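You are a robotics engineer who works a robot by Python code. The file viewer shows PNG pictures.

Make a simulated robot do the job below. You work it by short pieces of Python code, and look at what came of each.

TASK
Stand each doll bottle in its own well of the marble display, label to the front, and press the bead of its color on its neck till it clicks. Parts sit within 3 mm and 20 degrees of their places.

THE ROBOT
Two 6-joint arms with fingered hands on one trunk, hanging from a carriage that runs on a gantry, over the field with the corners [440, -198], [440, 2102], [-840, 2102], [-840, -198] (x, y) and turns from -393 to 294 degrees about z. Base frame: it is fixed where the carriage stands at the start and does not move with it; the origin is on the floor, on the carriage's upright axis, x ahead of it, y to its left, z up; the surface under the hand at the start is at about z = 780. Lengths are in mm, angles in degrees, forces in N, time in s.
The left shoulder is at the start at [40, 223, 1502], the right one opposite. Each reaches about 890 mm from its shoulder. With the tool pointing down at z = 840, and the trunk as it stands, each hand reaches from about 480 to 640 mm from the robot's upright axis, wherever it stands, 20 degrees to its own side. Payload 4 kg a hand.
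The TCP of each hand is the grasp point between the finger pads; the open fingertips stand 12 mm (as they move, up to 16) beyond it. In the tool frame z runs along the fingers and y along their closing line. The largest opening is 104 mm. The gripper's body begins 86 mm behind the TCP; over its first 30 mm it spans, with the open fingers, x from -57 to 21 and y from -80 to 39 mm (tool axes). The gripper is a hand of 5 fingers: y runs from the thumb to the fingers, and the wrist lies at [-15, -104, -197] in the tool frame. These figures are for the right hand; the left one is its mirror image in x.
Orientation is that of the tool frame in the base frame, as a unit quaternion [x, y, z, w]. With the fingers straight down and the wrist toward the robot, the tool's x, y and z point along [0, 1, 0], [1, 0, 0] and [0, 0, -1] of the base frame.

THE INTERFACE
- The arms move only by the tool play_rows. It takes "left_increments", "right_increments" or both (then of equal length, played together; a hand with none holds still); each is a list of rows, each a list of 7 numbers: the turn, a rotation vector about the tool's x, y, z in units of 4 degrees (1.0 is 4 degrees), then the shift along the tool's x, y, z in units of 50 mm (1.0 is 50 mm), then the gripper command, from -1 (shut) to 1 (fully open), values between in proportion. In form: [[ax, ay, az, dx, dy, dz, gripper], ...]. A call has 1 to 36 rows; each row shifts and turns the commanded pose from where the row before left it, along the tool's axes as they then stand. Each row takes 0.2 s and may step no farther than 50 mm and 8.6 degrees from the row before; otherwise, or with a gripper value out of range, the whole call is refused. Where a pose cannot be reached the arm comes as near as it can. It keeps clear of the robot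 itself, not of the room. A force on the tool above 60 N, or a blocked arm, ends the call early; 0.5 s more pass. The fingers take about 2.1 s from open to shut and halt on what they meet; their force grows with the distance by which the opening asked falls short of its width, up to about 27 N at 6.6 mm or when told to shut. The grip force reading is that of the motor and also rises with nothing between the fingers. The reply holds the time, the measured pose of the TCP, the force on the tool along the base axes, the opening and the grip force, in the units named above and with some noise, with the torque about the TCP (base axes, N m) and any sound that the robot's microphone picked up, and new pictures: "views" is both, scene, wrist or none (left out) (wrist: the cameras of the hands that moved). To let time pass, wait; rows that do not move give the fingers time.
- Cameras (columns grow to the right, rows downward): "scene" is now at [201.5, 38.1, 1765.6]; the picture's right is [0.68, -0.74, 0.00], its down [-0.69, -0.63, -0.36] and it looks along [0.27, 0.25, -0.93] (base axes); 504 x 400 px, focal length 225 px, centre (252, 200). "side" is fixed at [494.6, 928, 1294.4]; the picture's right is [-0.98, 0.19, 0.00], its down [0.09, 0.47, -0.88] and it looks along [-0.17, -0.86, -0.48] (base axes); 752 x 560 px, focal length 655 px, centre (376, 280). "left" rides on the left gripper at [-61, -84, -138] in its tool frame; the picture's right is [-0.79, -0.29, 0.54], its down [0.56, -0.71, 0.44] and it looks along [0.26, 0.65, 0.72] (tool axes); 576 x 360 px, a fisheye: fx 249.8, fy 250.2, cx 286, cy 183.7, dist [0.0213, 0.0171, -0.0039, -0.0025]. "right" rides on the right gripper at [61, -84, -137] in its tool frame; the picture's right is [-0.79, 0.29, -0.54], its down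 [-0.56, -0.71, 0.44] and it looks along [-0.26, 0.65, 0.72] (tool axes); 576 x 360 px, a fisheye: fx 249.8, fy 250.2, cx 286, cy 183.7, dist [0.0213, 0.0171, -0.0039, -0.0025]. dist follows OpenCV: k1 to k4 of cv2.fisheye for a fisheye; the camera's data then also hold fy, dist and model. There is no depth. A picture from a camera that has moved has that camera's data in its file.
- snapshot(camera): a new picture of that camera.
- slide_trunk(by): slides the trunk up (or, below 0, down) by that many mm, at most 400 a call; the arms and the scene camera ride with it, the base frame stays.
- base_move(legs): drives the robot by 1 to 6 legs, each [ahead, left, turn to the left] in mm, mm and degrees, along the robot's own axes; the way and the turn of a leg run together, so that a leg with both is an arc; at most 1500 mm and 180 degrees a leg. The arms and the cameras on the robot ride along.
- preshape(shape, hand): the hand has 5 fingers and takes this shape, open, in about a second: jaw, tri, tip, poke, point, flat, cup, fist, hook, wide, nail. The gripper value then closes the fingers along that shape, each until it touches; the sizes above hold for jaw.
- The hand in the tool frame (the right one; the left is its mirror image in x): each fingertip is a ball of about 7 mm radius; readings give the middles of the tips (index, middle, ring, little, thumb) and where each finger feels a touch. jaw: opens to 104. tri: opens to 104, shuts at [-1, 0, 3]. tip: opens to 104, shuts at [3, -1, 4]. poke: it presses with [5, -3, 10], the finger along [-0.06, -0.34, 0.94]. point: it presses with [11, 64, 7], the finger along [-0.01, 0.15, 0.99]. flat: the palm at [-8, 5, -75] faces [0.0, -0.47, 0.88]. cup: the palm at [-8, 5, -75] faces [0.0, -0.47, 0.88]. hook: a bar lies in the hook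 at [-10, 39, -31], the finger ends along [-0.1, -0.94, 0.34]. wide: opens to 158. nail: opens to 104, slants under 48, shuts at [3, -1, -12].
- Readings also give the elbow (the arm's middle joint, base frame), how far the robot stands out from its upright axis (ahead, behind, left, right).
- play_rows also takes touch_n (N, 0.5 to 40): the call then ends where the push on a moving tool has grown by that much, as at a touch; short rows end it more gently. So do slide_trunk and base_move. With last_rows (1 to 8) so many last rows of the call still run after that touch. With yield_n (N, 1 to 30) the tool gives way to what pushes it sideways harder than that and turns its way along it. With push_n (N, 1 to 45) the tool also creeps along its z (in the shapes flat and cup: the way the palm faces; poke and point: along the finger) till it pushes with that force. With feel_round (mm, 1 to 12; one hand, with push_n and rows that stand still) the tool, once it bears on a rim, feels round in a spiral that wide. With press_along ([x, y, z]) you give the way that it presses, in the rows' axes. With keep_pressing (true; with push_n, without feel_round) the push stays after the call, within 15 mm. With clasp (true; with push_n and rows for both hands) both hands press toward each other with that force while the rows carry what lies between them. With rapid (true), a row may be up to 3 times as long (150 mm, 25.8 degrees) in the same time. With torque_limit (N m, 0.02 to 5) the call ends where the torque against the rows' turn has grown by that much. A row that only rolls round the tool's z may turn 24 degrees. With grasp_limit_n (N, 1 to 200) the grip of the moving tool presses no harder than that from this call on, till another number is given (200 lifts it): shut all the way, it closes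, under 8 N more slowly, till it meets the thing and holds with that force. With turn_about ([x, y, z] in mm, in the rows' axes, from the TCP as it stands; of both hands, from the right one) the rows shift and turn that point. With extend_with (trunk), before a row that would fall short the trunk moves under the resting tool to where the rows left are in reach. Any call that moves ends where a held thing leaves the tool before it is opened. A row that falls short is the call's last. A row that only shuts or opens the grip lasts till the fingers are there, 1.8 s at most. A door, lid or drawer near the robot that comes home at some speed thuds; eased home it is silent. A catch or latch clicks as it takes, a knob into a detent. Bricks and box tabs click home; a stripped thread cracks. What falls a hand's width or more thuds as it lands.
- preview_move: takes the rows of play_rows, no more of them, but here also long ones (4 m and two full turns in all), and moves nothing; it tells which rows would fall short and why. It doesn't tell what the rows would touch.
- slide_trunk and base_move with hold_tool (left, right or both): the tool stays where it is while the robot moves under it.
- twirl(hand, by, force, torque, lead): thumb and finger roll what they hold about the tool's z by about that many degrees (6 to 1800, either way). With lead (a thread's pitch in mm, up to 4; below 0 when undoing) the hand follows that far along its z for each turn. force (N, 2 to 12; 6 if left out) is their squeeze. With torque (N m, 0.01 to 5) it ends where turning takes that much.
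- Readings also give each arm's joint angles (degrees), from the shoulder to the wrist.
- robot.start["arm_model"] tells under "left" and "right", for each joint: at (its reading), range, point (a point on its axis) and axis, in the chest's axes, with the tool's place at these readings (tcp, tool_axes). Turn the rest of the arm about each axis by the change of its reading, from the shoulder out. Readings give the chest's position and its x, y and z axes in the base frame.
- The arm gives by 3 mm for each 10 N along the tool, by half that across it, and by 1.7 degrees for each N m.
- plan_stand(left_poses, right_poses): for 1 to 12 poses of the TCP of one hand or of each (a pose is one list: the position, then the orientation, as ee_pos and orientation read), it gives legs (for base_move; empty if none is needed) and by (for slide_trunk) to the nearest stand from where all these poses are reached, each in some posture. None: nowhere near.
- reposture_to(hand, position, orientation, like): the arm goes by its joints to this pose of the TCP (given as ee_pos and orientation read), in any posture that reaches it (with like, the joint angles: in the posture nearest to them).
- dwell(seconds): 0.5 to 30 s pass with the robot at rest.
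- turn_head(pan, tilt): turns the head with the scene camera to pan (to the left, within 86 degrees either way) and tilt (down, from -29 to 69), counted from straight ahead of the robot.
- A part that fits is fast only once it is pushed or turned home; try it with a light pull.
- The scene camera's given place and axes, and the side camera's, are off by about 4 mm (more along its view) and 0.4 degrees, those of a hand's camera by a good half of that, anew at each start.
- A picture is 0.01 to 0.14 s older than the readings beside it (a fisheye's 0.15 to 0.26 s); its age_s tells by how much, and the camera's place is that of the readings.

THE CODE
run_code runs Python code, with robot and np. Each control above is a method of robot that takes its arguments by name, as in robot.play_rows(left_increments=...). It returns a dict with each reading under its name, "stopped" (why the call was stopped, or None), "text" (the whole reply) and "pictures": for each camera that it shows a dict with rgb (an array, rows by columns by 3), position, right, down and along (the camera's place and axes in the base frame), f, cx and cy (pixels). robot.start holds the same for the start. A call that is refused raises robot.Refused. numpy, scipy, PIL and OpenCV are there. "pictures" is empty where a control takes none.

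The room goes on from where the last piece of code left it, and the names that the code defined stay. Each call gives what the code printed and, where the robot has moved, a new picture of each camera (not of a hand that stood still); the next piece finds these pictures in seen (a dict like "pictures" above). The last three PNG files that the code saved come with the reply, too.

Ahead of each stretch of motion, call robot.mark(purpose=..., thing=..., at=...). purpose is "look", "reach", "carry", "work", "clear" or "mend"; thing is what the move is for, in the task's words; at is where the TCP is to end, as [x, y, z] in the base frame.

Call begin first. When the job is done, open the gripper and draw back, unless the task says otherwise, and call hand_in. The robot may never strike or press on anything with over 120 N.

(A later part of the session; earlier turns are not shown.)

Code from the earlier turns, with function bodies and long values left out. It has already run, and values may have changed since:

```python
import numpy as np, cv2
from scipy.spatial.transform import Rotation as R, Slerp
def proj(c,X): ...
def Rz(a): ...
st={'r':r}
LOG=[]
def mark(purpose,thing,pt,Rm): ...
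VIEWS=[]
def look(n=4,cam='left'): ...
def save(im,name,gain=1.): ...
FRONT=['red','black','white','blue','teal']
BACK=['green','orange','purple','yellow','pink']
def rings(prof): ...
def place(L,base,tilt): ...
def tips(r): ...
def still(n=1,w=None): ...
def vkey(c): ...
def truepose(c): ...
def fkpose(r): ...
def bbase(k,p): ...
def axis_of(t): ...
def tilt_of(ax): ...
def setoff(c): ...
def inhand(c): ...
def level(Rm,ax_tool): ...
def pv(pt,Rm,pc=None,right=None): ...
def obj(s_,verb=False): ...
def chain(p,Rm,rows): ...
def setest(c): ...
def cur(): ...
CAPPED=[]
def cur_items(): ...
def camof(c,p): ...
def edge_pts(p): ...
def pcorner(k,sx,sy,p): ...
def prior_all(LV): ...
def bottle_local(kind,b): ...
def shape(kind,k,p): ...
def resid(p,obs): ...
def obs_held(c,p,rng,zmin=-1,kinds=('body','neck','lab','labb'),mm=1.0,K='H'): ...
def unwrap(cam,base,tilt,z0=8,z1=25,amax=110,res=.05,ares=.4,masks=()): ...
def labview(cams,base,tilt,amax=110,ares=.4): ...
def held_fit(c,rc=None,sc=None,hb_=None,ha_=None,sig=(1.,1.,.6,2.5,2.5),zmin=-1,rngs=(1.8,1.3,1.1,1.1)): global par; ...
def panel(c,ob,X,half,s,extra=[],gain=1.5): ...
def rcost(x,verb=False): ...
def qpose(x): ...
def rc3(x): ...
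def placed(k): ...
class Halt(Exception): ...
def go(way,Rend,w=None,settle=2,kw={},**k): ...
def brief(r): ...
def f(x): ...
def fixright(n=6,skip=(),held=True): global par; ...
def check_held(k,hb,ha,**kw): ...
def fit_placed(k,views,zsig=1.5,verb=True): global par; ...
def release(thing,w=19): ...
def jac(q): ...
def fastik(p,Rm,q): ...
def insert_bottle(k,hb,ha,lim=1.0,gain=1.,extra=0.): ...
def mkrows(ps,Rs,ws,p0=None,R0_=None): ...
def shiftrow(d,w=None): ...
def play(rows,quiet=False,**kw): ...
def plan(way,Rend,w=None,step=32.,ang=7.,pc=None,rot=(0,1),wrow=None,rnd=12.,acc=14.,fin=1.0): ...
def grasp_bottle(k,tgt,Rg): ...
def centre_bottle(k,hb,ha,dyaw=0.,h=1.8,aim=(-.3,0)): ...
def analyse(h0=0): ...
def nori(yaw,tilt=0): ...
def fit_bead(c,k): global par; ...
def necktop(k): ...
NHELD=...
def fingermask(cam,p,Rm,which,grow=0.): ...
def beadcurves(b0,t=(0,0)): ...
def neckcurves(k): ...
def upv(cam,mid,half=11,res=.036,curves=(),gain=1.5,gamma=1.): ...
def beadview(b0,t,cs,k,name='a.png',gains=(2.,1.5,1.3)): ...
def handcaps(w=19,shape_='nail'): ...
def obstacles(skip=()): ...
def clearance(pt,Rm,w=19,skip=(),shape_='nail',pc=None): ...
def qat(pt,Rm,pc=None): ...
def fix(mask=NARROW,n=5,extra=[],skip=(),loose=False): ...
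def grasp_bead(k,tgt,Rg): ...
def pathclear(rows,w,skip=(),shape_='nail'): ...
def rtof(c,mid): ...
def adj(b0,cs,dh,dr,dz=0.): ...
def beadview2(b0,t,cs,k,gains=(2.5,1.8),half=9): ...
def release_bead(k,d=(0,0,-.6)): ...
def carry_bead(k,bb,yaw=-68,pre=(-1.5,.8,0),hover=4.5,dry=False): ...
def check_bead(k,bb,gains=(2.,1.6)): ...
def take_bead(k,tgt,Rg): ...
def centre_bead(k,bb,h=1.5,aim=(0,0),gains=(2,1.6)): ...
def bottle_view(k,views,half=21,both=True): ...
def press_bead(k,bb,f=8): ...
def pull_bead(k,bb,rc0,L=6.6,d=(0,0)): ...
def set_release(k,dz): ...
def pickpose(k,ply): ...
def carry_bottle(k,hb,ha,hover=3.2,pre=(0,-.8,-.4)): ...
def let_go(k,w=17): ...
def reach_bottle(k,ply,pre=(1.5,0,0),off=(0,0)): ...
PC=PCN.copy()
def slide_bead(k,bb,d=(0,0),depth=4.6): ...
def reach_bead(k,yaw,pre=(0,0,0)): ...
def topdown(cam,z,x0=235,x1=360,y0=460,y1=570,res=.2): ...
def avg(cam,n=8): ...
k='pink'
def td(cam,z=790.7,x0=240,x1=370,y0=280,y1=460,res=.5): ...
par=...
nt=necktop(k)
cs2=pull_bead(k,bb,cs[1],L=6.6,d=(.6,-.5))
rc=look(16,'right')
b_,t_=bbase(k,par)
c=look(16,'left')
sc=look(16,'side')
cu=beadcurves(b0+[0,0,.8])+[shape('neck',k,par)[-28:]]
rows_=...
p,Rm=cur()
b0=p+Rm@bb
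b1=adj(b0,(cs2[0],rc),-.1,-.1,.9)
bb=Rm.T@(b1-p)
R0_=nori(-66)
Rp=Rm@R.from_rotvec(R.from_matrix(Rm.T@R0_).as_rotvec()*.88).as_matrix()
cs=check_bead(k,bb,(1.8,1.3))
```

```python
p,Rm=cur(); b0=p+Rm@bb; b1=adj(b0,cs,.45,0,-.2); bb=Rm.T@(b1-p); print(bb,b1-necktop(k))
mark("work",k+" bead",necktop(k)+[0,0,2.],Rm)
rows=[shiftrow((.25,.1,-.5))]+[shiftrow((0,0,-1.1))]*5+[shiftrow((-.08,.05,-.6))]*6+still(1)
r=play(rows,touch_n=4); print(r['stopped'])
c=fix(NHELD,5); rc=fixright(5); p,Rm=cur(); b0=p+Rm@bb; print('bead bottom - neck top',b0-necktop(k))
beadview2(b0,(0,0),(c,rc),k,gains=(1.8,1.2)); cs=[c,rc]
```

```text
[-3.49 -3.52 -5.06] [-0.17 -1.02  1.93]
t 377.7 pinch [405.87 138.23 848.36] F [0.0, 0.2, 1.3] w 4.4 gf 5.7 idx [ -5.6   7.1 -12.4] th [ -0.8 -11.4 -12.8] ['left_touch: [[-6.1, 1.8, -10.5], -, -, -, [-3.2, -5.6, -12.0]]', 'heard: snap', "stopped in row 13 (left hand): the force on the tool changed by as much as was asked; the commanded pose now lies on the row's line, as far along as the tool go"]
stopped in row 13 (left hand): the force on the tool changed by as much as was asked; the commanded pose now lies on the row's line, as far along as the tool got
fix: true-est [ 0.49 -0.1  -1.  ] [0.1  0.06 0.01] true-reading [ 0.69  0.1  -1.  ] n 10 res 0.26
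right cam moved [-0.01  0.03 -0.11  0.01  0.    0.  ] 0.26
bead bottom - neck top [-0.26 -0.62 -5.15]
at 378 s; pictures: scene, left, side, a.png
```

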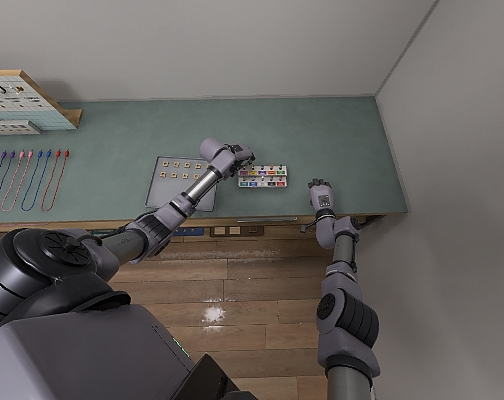

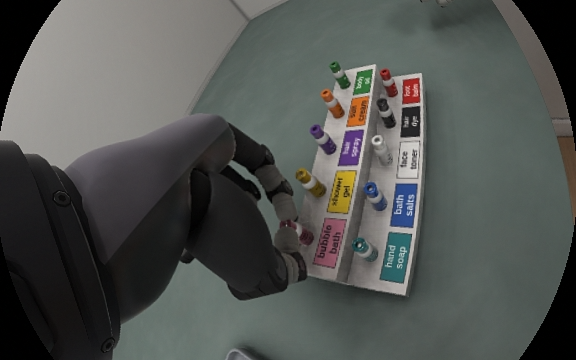

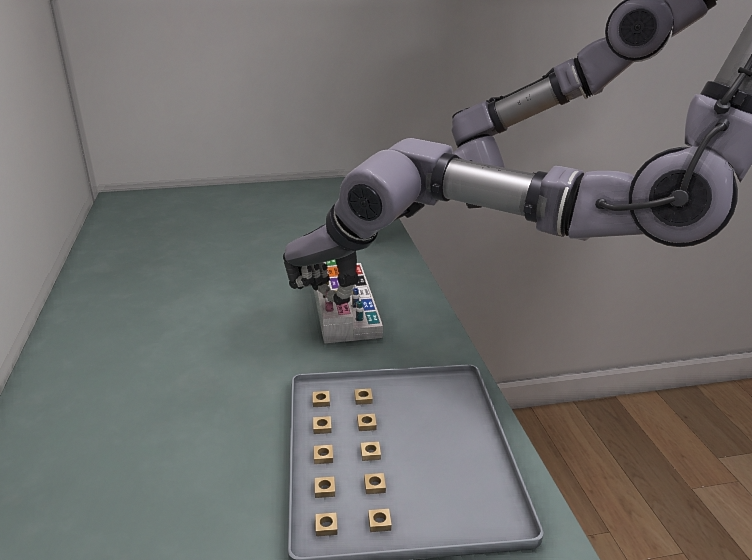

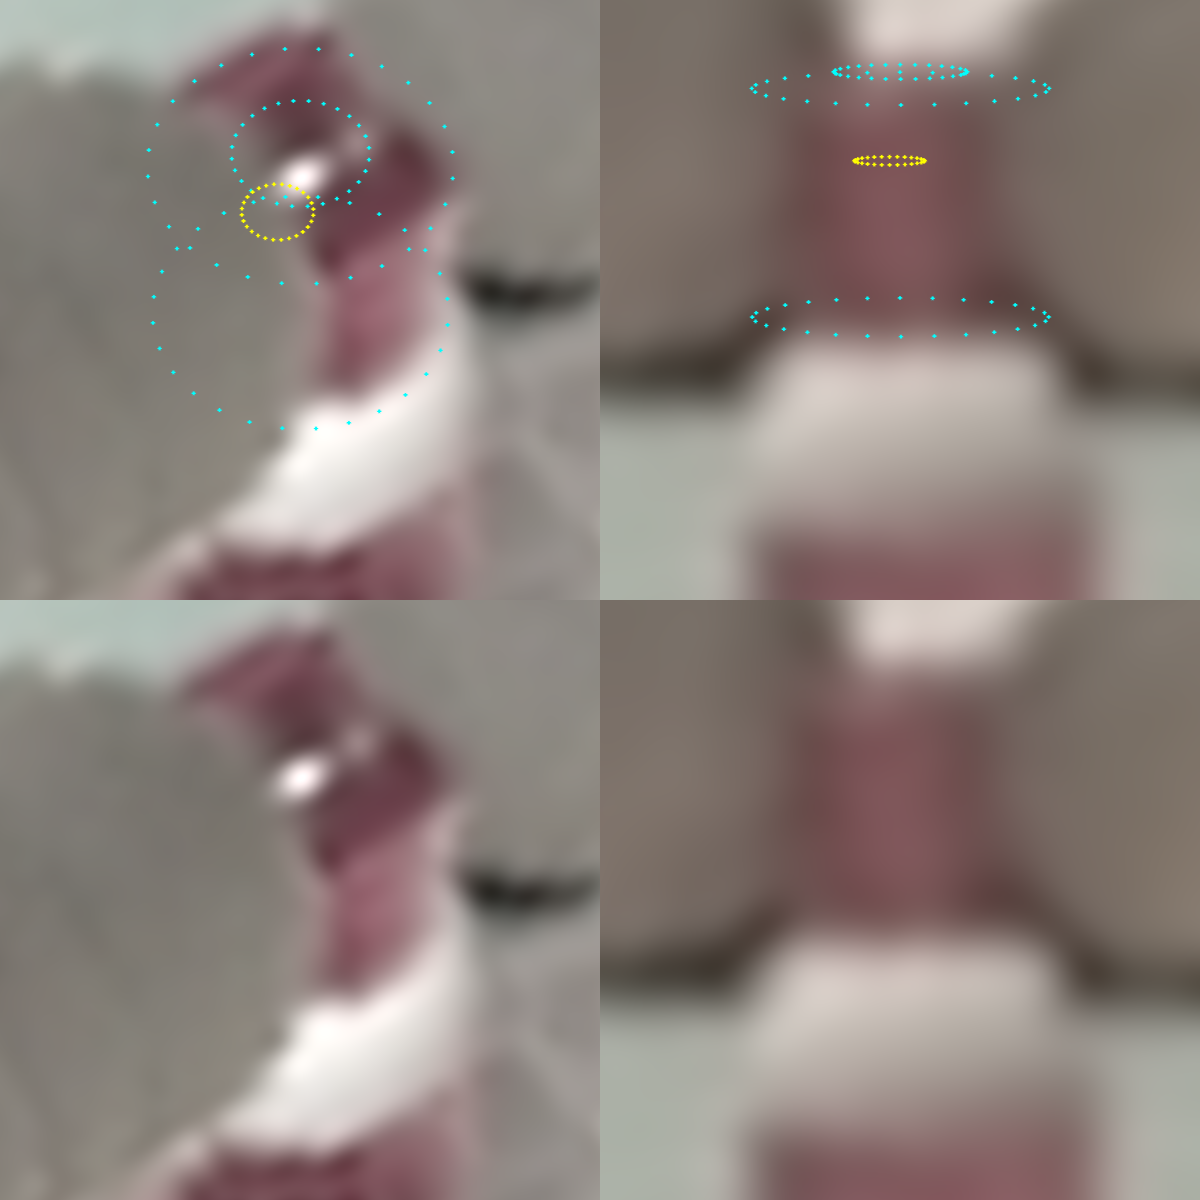

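```python
cs2=pull_bead(k,bb,cs[1],L=3.6,d=(0,.2))
rc=look(16,'right'); c=look(12,'left'); c['pose']=cs2[0]['pose']; par[vkey(c)]=par[vkey(cs2[0])].copy()
rc2=dict(rc); rc2['mask']=[]; rc2['hmask']=[]
p,Rm=cur(); lift=(p+Rm@bb-necktop(k))[2]+5.1
b_,t_=bbase(k,par); b_=b_+[0,-.5,lift]
save(np.vstack(labview([camof(rc,par),camof(c,par)],b_,t_)),'c.png')
```

```text
t 378.9 pinch [405.37 137.63 850.86] F [-0.9, 1.0, 0.0] w 4.1 gf 5.9 idx [ -5.6   7.1 -12.4] th [ -0.8 -11.4 -12.8] ['left_mean force: [-0.42, 0.21, -0.43]', 'left_touch: [[-5.2, 1.4, -11.5], -, -, -, [-3.3, -6.1, -12.8]]']
fix: true-est [-0.21 -0.91 -0.66] [ 0.04 -0.04 -0.03] true-reading [ 0.99 -0.01 -0.56] n 10 res 0.28
right cam moved [ 0.01  0.03  0.09  0.   -0.   -0.  ] 0.24
bead bottom - neck top [-0.47 -1.33 -2.21]
at 379 s; pictures: scene, side, b.png, c.png
```

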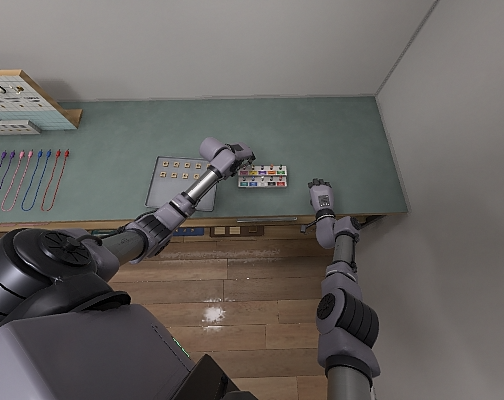

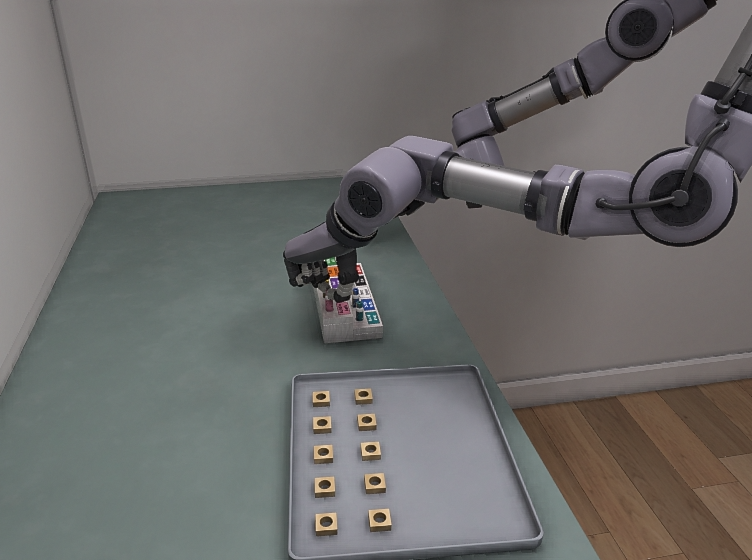

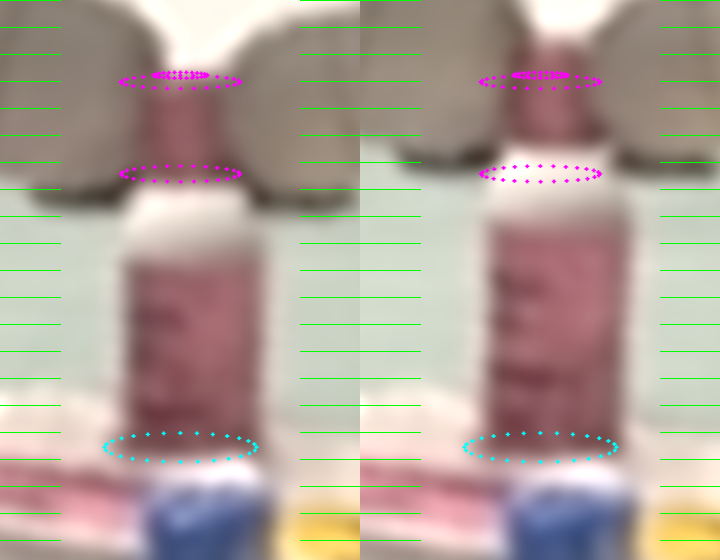

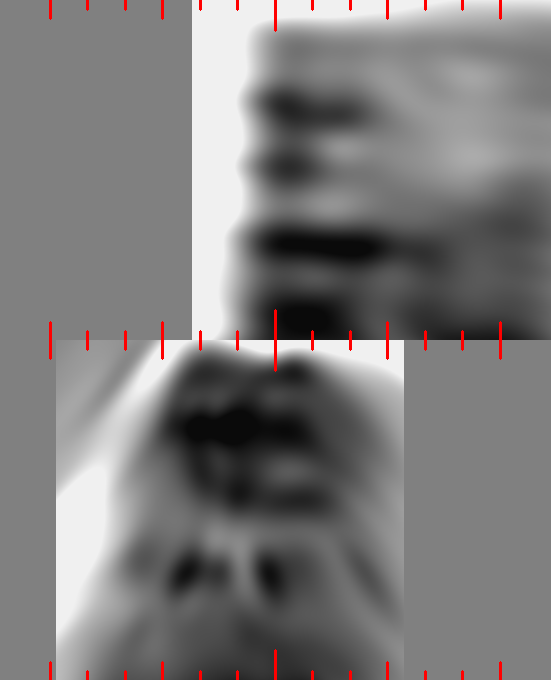

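```python
rc['rc']=par['rc'].copy()
def sil(cam,mid,half=9,z0=-9,z1=9):
    # upright strip: lateral centre of the coloured band against the background
    im=upv(cam,mid,half=half,res=.05,gain=1.).astype(float); return im
b_,t_=bbase(k,par); lift=2.8
cam=camof(rc,par); im=upv(cam,b_+[0,0,lift+17],half=10,res=.04,gain=1.).astype(float)
red=(im[...,0]-im[...,1]); 
for y0 in (120,200,280,360):
    pr=red[y0:y0+40].mean(0); th=(np.percentile(pr,90)+np.percentile(pr,10))/2; ii=np.where(pr>th)[0]; print(y0,(ii[0]+ii[-1])/2*.04-10,(ii[-1]-ii[0])*.04)
camh=camof(c,par); imh=upv(camh,b_+[0,0,lift+17],half=12,res=.04,gain=2.)
rt=rtof(rc,b_)[0]; rth=rtof(c,b_)[0]; print(rt,rth)
save(np.hstack([imh,upv(cam,b_+[0,0,lift+17],half=12,res=.04,gain=1.5)]),'a.png')
```

```text
120 1.4000000000000004 10.72
200 1.5199999999999996 10.16
280 1.200000000000001 10.32
360 0.9199999999999999 10.4
[ 0.62 -0.78  0.  ] [-0.31 -0.95  0.  ]
at 379 s; pictures: a.png
```

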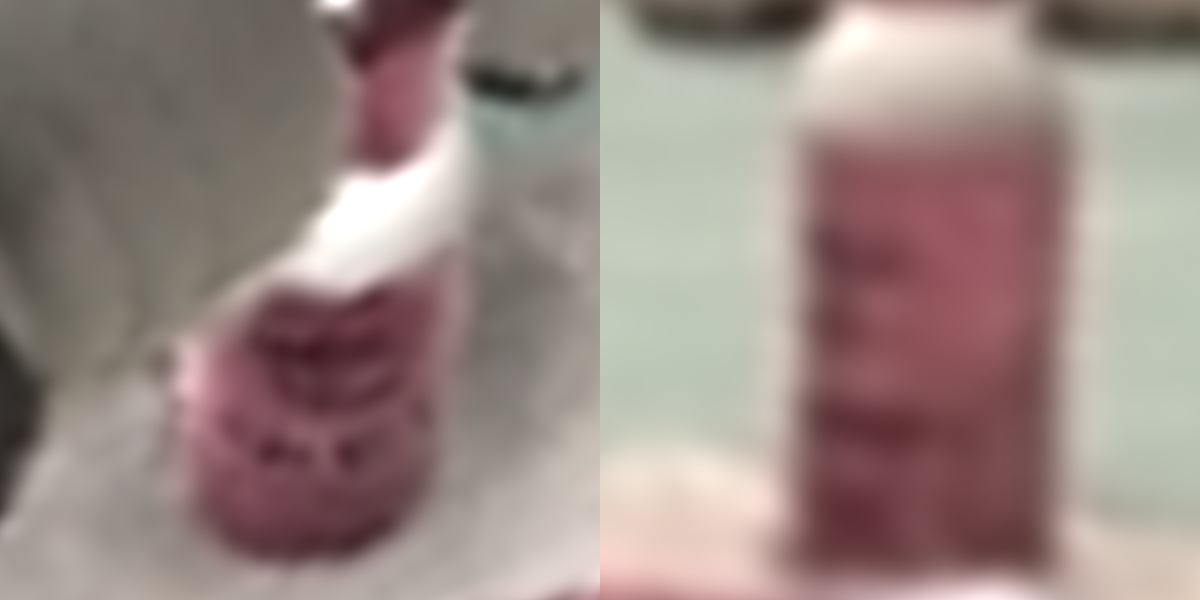

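```python
p,Rm=cur(); b0=p+Rm@bb; Rp=Rz(13)@Rm
print(clearance(p+Rm@PC-[0,0,3],Rp,14.5,[('bottle',k)]))
mark("mend",k+" doll bottle",p+Rm@PC-[0,0,3],Rp)
go([b0+[0,.7,-.6],b0+[0,.8,-2.9]],Rp,pc=bb,ang=3.,step=1.,fin=.6,rot=(0,.8),rnd=.3,settle=3)
c=fix(NHELD,8); rc=fixright(12,skip=[k]); p,Rm=cur(); print('bead bottom - neck top',p+Rm@bb-necktop(k))
save(np.hstack([upv(camof(c,par),b_+[0,0,19],half=13,res=.04,gain=2.),upv(camof(rc,par),b_+[0,0,21],half=13,res=.04,gain=1.5)]),'a.png')
save(bottle_view(k,[rc]),'b.png')
```

```text
(np.float64(11.6), 'yellow top')
t 380.8 pinch [405.46 140.02 847.46] F [-0.4, -0.1, 0.0] w 4.0 gf 5.3 idx [ -5.6   7.1 -12.4] th [  0.9 -11.  -13.1] ['left_mean force: [0.0, -0.35, 0.39]', 'left_touch: [[-4.3, 1.2, -11.2], -, -, -, [-2.5, -6.0, -12.9]]']
   rows 9 reading-est [-1.2   1.37  0.06]
fix: true-est [-0.25  0.88  0.02] [ 0.2  -0.01 -0.08] true-reading [ 0.95 -0.49 -0.04] n 9 res 0.19
right cam moved [-0.03 -0.15  0.1   0.   -0.01 -0.  ] 0.24
bead bottom - neck top [-0.72  0.34 -5.1 ]
at 381 s; pictures: scene, left, side, a.png, b.png
```

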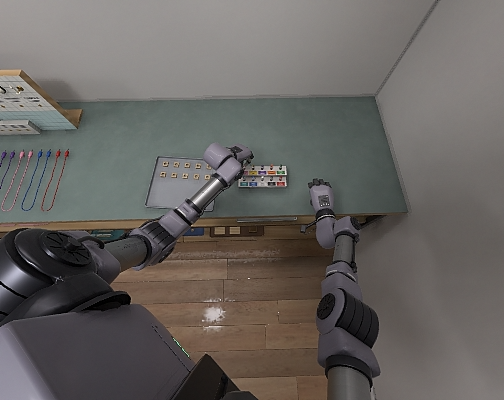

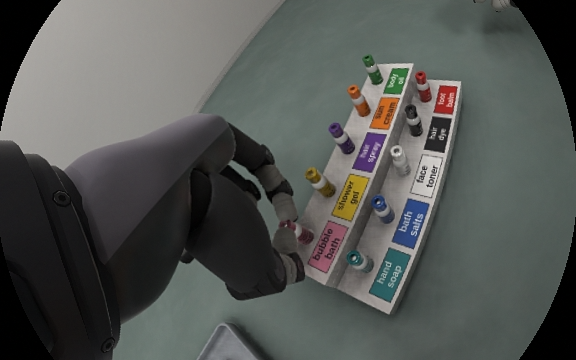

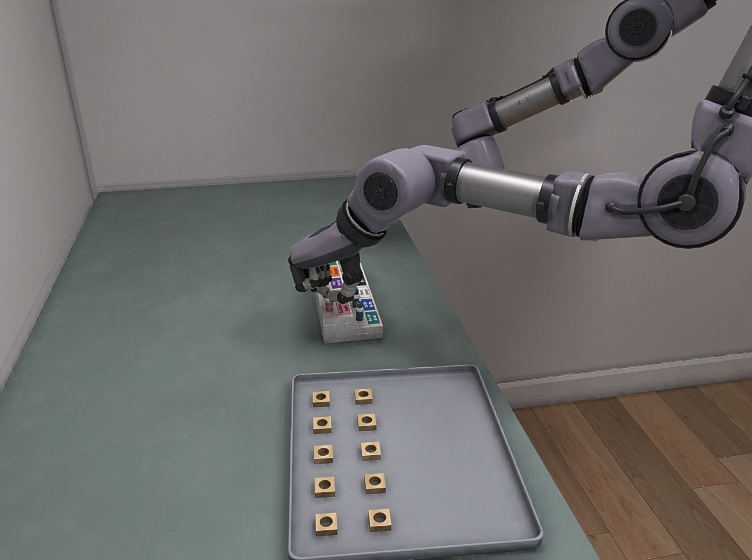

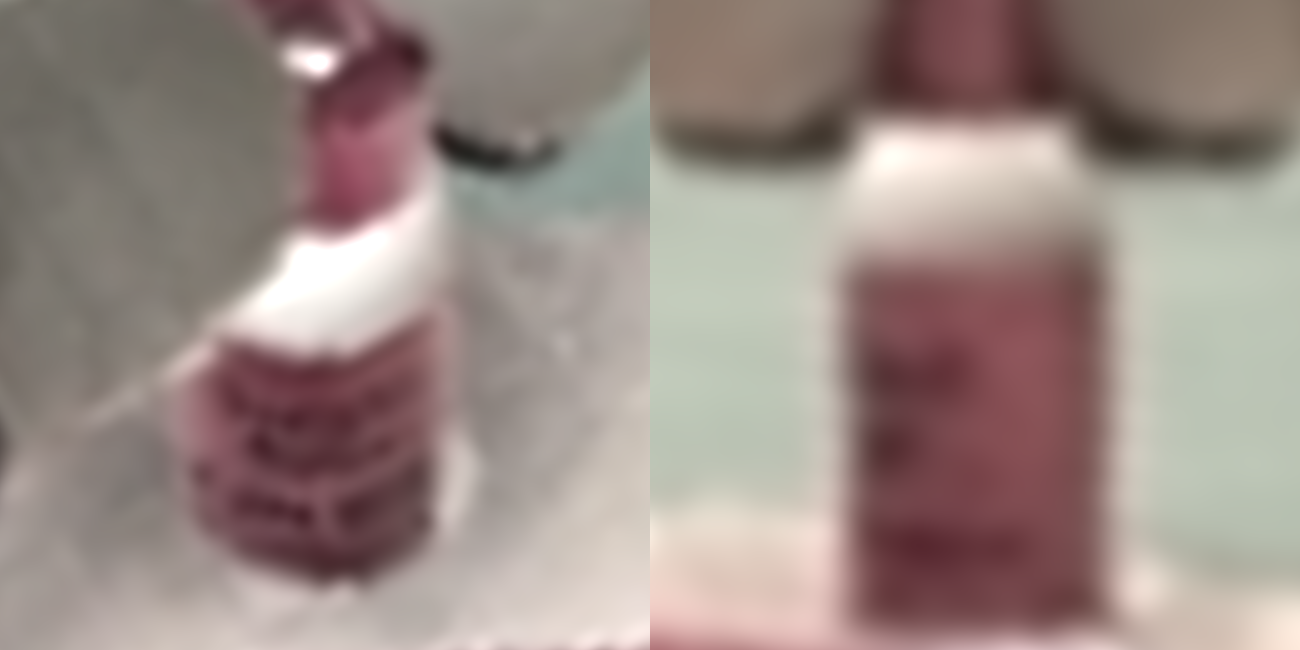

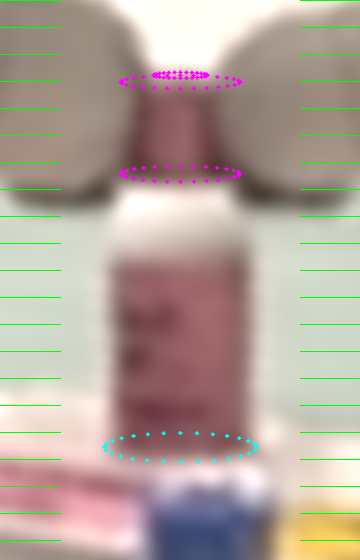

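```python
p,Rm=cur(); mark("clear",k+" bead",p+Rm@PC+[0,0,40],Rm)
r=play(still(1,14.5)); CAPPED.append(k); print(r['stopped'])
rc=fixright(20); cam=camof(rc,par)
def tile(kk,cam,half=21,res=.06,gain=1.5):
    b_,t_=bbase(kk,par); o=upv(cam,b_+[0,0,24],half=half,res=res,gain=gain,gamma=.85,curves=[shape('well',kk,par),beadcurves(necktop(kk)-[0,0,5])[0][-28:]])
    n=o.shape[1]; return o[:,n//2-170:n//2+170]
save(np.vstack([np.hstack([tile(kk,cam) for kk in row[::-1]]) for row in (BACK,FRONT)]),'a.png')
```

```text
t 382.3 pinch [405.56 140.02 847.36] F [0.4, -0.6, 0.7] w 15.0 gf 0.1 idx [ -7.2  13.  -12. ] th [ -0.1 -14.8 -13.7] ['left_mean force: [-0.12, 0.02, 0.06]']
None
right cam moved [-0.    0.07 -0.04  0.    0.    0.  ] 0.24
at 382 s; pictures: scene, left, side, a.png
```

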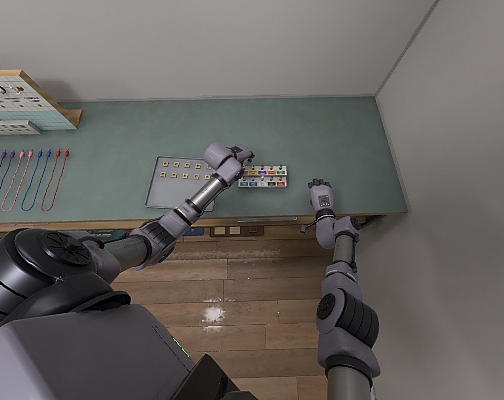

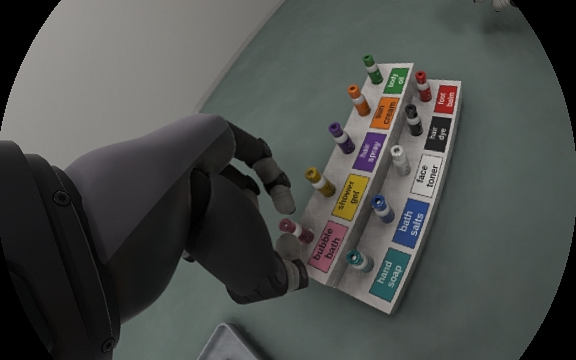

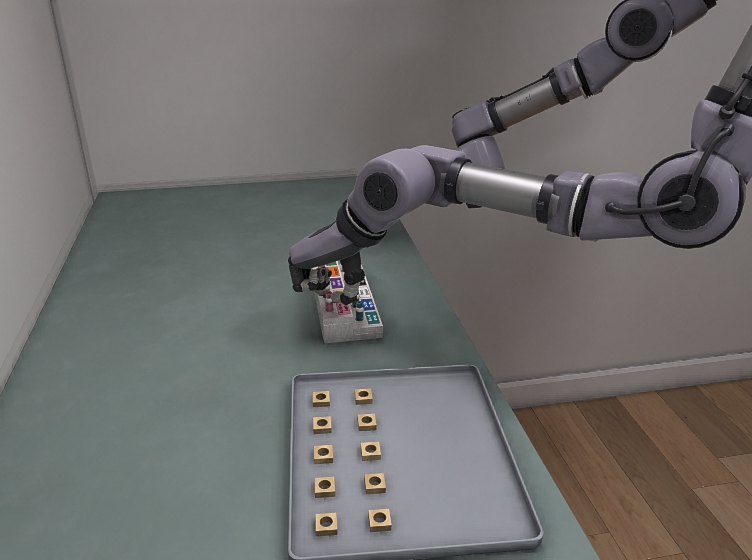

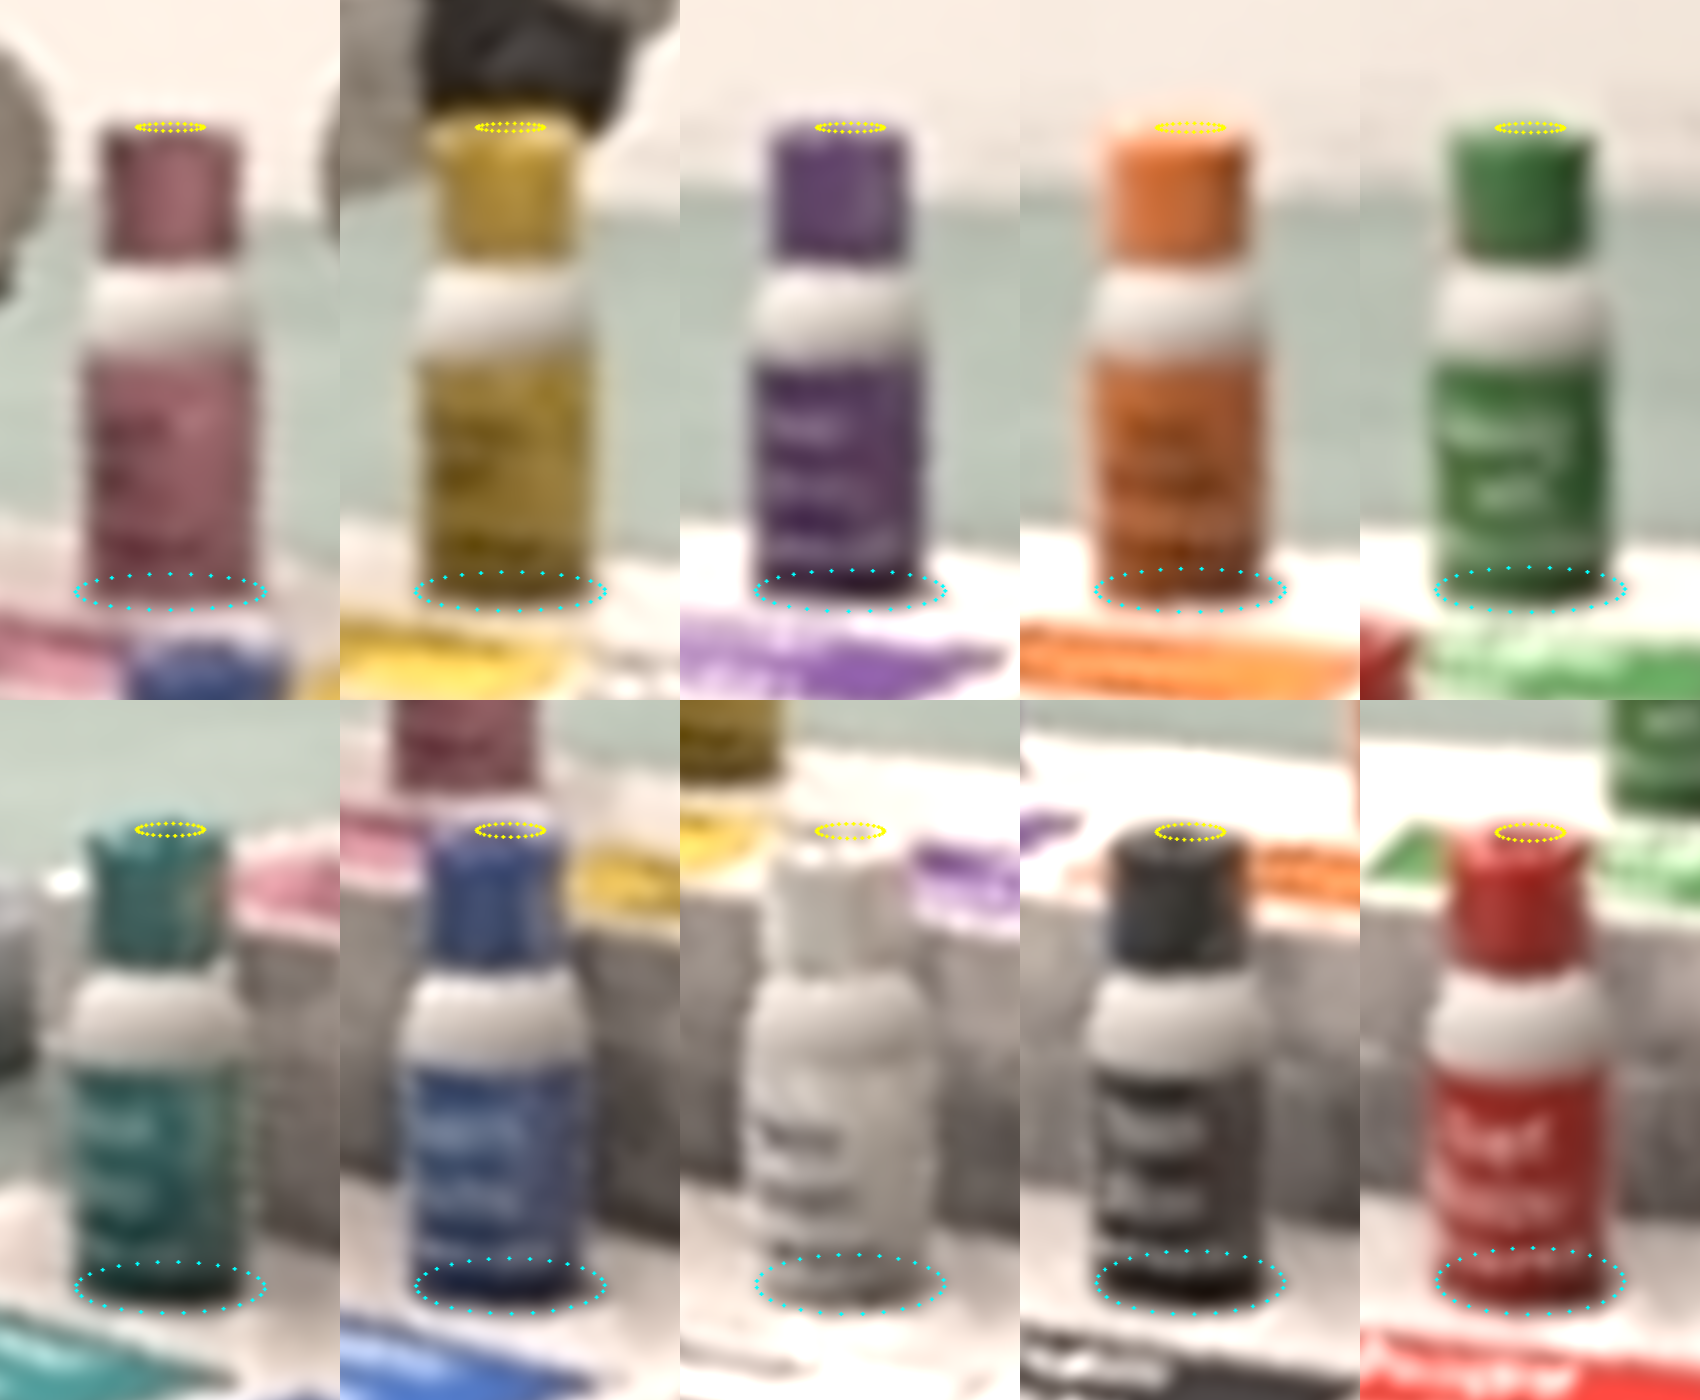

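```python
rcA=look(30,'right'); cam=camof(rcA,par)
def latoff(cam,kk):
    b_,t_=bbase(kk,par); im=upv(cam,b_+[0,0,26.],half=9,res=.03,gain=1.).astype(float).mean(2)
    pr=im[300-25:300+25].mean(0); g=np.gradient(pr); x=np.arange(len(pr))*.03-9
    L=x[np.argmax(np.where((x>-7)&(x<-3.5),g,-1e9))]; Rr=x[np.argmin(np.where((x>3.5)&(x<7),g,1e9))]; return L,Rr
OFF=dict(pink=0.,yellow=-.15,purple=-.6,orange=-.6,green=-.6,teal=-.6,blue=-.75,white=-.6,black=-.7,red=-.6)
tl=[]
for kk in BACK[::-1]+FRONT[::-1]:
    b_,t_=bbase(kk,par); rt=rtof(rcA,b_)[0]; print(kk,np.round(latoff(cam,kk),2),round(np.degrees(np.arctan2(b_[1]-cam['position'][1],b_[0]-cam['position'][0])),1))
    o=labview([cam],b_+rt*OFF[kk],t_)[0]; cv2.putText(o,kk,(5,170),0,.8,(0,0,255),2); tl.append(o)
save(np.vstack([np.hstack(tl[0:3]),np.hstack(tl[3:6]),np.hstack(tl[6:9]),np.hstack([tl[9],tl[9]*0,tl[9]*0])]),'a.png')
print([(i,v['name'],v['state']['clock']) for i,v in enumerate(VIEWS[:54]) if v['state']['clock']>44])
```

```text
pink [-5.1   3.57] 38.4
yellow [-5.37  3.51] 33.0
purple [-5.76  3.51] 26.8
orange [-6.03  3.51] 19.8
green [-5.58  3.51] 12.1
teal [-5.85  4.56] 43.5
blue [-6.    4.41] 37.9
white [-6.    4.56] 31.2
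black [-5.94  4.77] 23.4
red [-5.94  4.47] 14.5
[(30, 'left', 44.6), (31, 'left', 50.2), (32, 'right', 50.2), (33, 'left', 51.5), (34, 'right', 51.5), (35, 'left', 52.8), (36, 'right', 52.8), (37, 'left', 54.2), (38, 'right', 54.2), (39, 'left', 56.0), (40, 'right', 56.0), (41, 'left', 61.5), (42, 'left', 67.8), (43, 'right', 67.8), (44, 'left', 69.6), (45, 'right', 69.6), (46, 'left', 74.3), (47, 'left', 79.5), (48, 'right', 79.5), (49, 'left', 80.8), (50, 'right', 80.8), (51, 'left', 82.6), (52, 'right', 82.6), (53, 'right', 86.5)]
at 382 s; pictures: a.png
```

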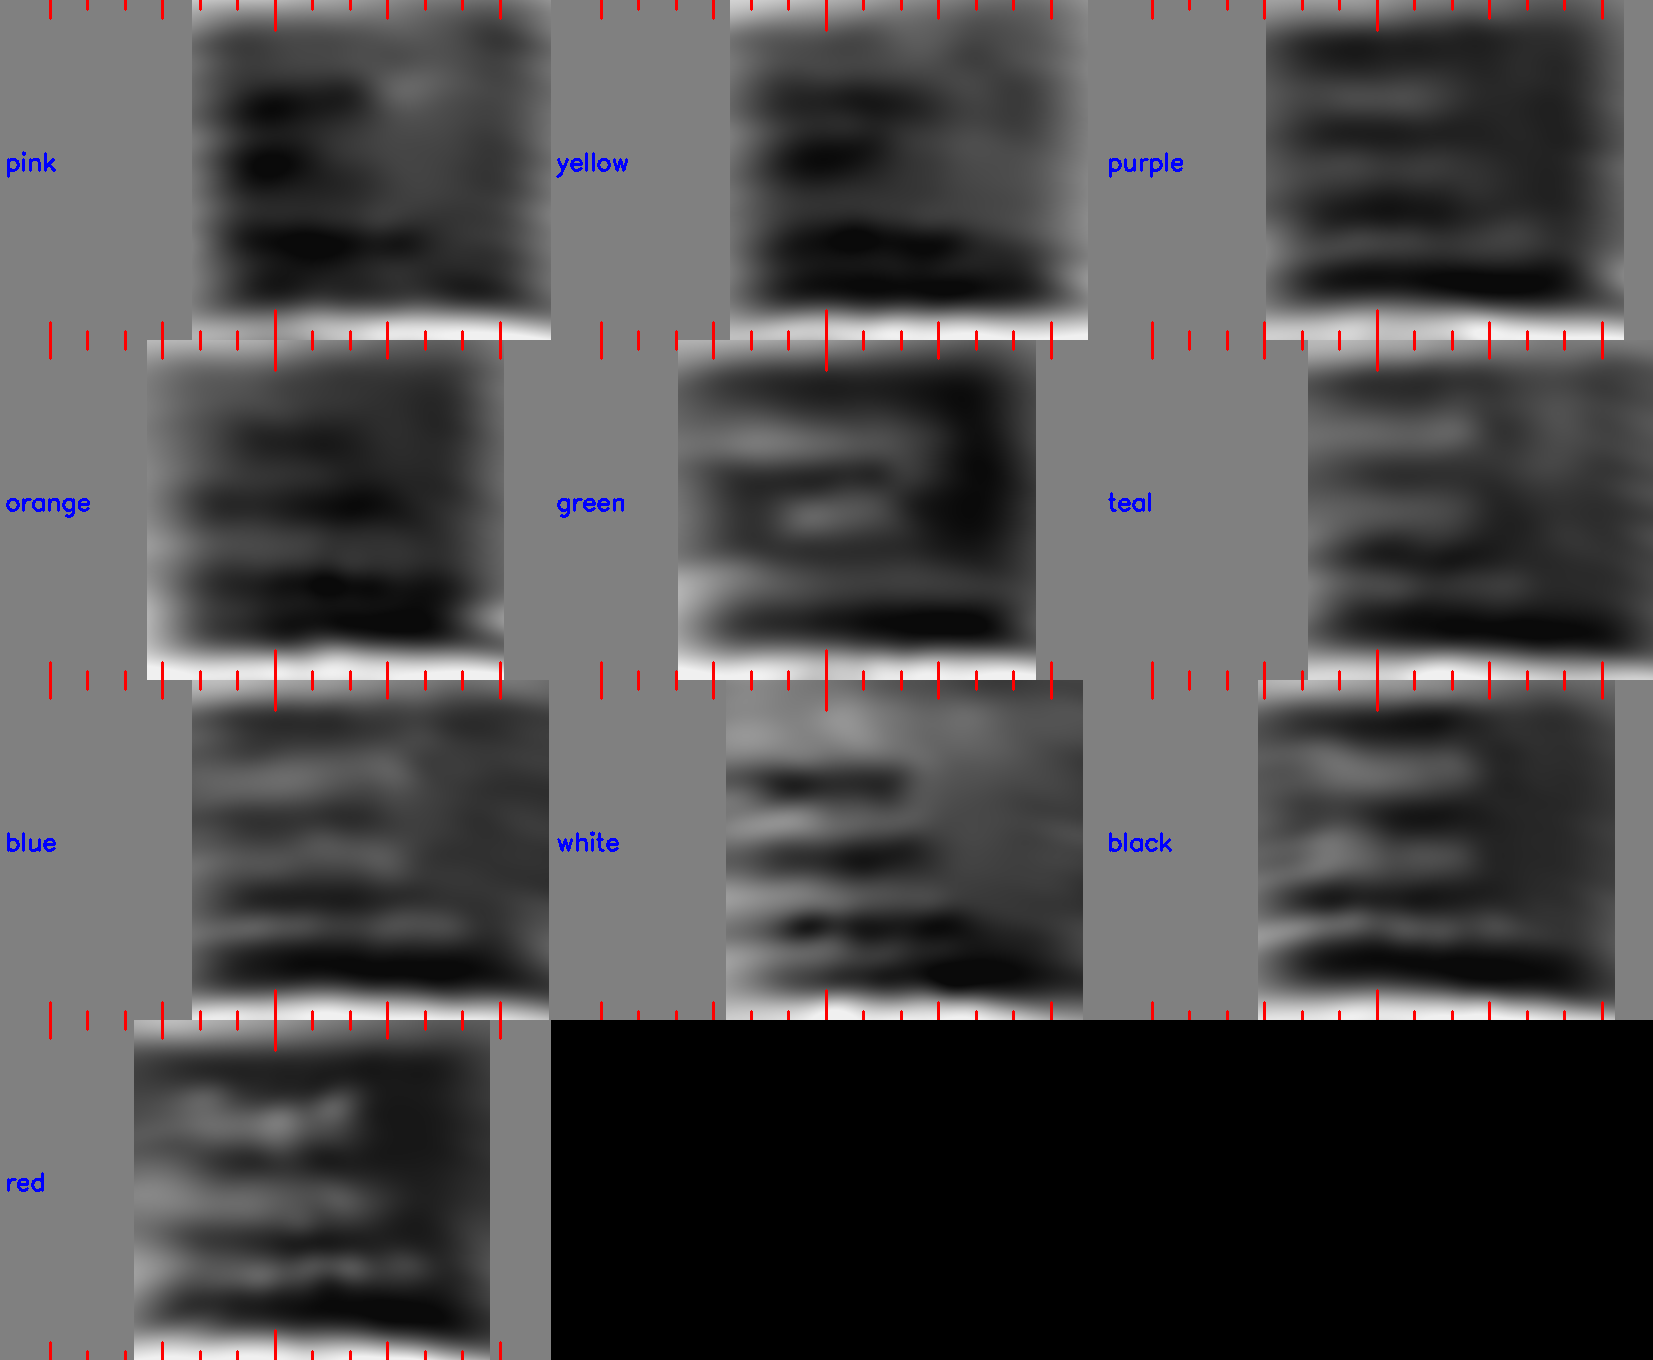

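```python
b_,t_=bbase('blue',par); L=[]
for i,v in enumerate(VIEWS):
    if v.get('name')!='left' or 'pose' not in v or v['state']['clock']<172: continue
    cam_=camof(v,par); d=cam_['position']-(b_+[0,0,18]); D=np.linalg.norm(d); uv=proj(cam_,b_+[0,0,18])[0]
    el=np.degrees(np.arcsin(d[2]/D))
    if D<310 and 5<uv[0]<570 and 8<uv[1]<352 and el<68: L.append((i,v['state']['clock'],round(D),round(np.degrees(np.arctan2(-d[1],-d[0]))),round(el),np.round(uv).astype(int).tolist()))
for l in L: print(l)
```

```text
(124, 183.9, 193, -38, 53, [318, 189])
(126, 186.5, 186, -38, 51, [314, 182])
(128, 187.8, 187, -38, 51, [314, 184])
(149, 226.3, 271, -82, 29, [388, 33])
(154, 234.7, 165, -6, 67, [361, 296])
(157, 236.2, 165, -6, 67, [361, 296])
(159, 245.5, 183, -40, 65, [374, 240])
(161, 246.8, 180, -31, 66, [374, 247])
(163, 248.6, 170, -31, 64, [370, 243])
(166, 250.1, 169, -32, 64, [369, 243])
(168, 258.9, 191, -45, 60, [383, 203])
(170, 260.0, 190, -47, 59, [385, 202])
(172, 261.8, 181, -47, 57, [379, 197])
(175, 263.3, 181, -47, 57, [379, 196])
(213, 328.1, 292, -61, 23, [297, 39])
(214, 332.2, 289, -61, 21, [294, 33])
(234, 359.8, 192, -52, 63, [379, 202])
(236, 362.3, 185, -53, 62, [376, 196])
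(238, 363.5, 184, -53, 62, [376, 197])
(240, 365.4, 186, -53, 62, [377, 198])
(242, 367.6, 190, -53, 57, [381, 207])
(244, 370.1, 183, -53, 56, [378, 203])
(246, 371.6, 182, -53, 55, [377, 202])
(248, 372.9, 184, -53, 56, [379, 203])
(251, 372.9, 184, -53, 56, [379, 203])
(253, 374.6, 189, -52, 62, [379, 203])
(255, 377.7, 183, -52, 61, [376, 198])
(257, 378.9, 185, -52, 62, [377, 201])
(260, 378.9, 185, -52, 62, [377, 201])
(261, 380.8, 178, -39, 65, [384, 211])
at 382 s; pictures: none, as the robot has not moved
```

```python
b_,t_=bbase('blue',par); bo=b_+np.array([-.45,.55,0])
ids=[124,126,128,172,175,244,154,213]
tl=[]
for i in ids:
    o=labview([camof(VIEWS[i],par)],bo,t_)[0]; cv2.putText(o,str(i),(480,170),0,.8,(0,0,255),2); tl.append(o)
tl.append(labview([cam],bo,t_)[0])
save(np.vstack([np.hstack(tl[0:3]),np.hstack(tl[3:6]),np.hstack(tl[6:9])]),'a.png')
save(np.hstack([upv(camof(VIEWS[i],par),bo+[0,0,18],half=13,res=.05,gain=2.,curves=[shape('well','blue',par),place(rings([(5.3,23.5)]),bo,(0,0))]) for i in (124,128,172)]),'c.png')
```

```text
at 382 s; pictures: a.png, c.png
```

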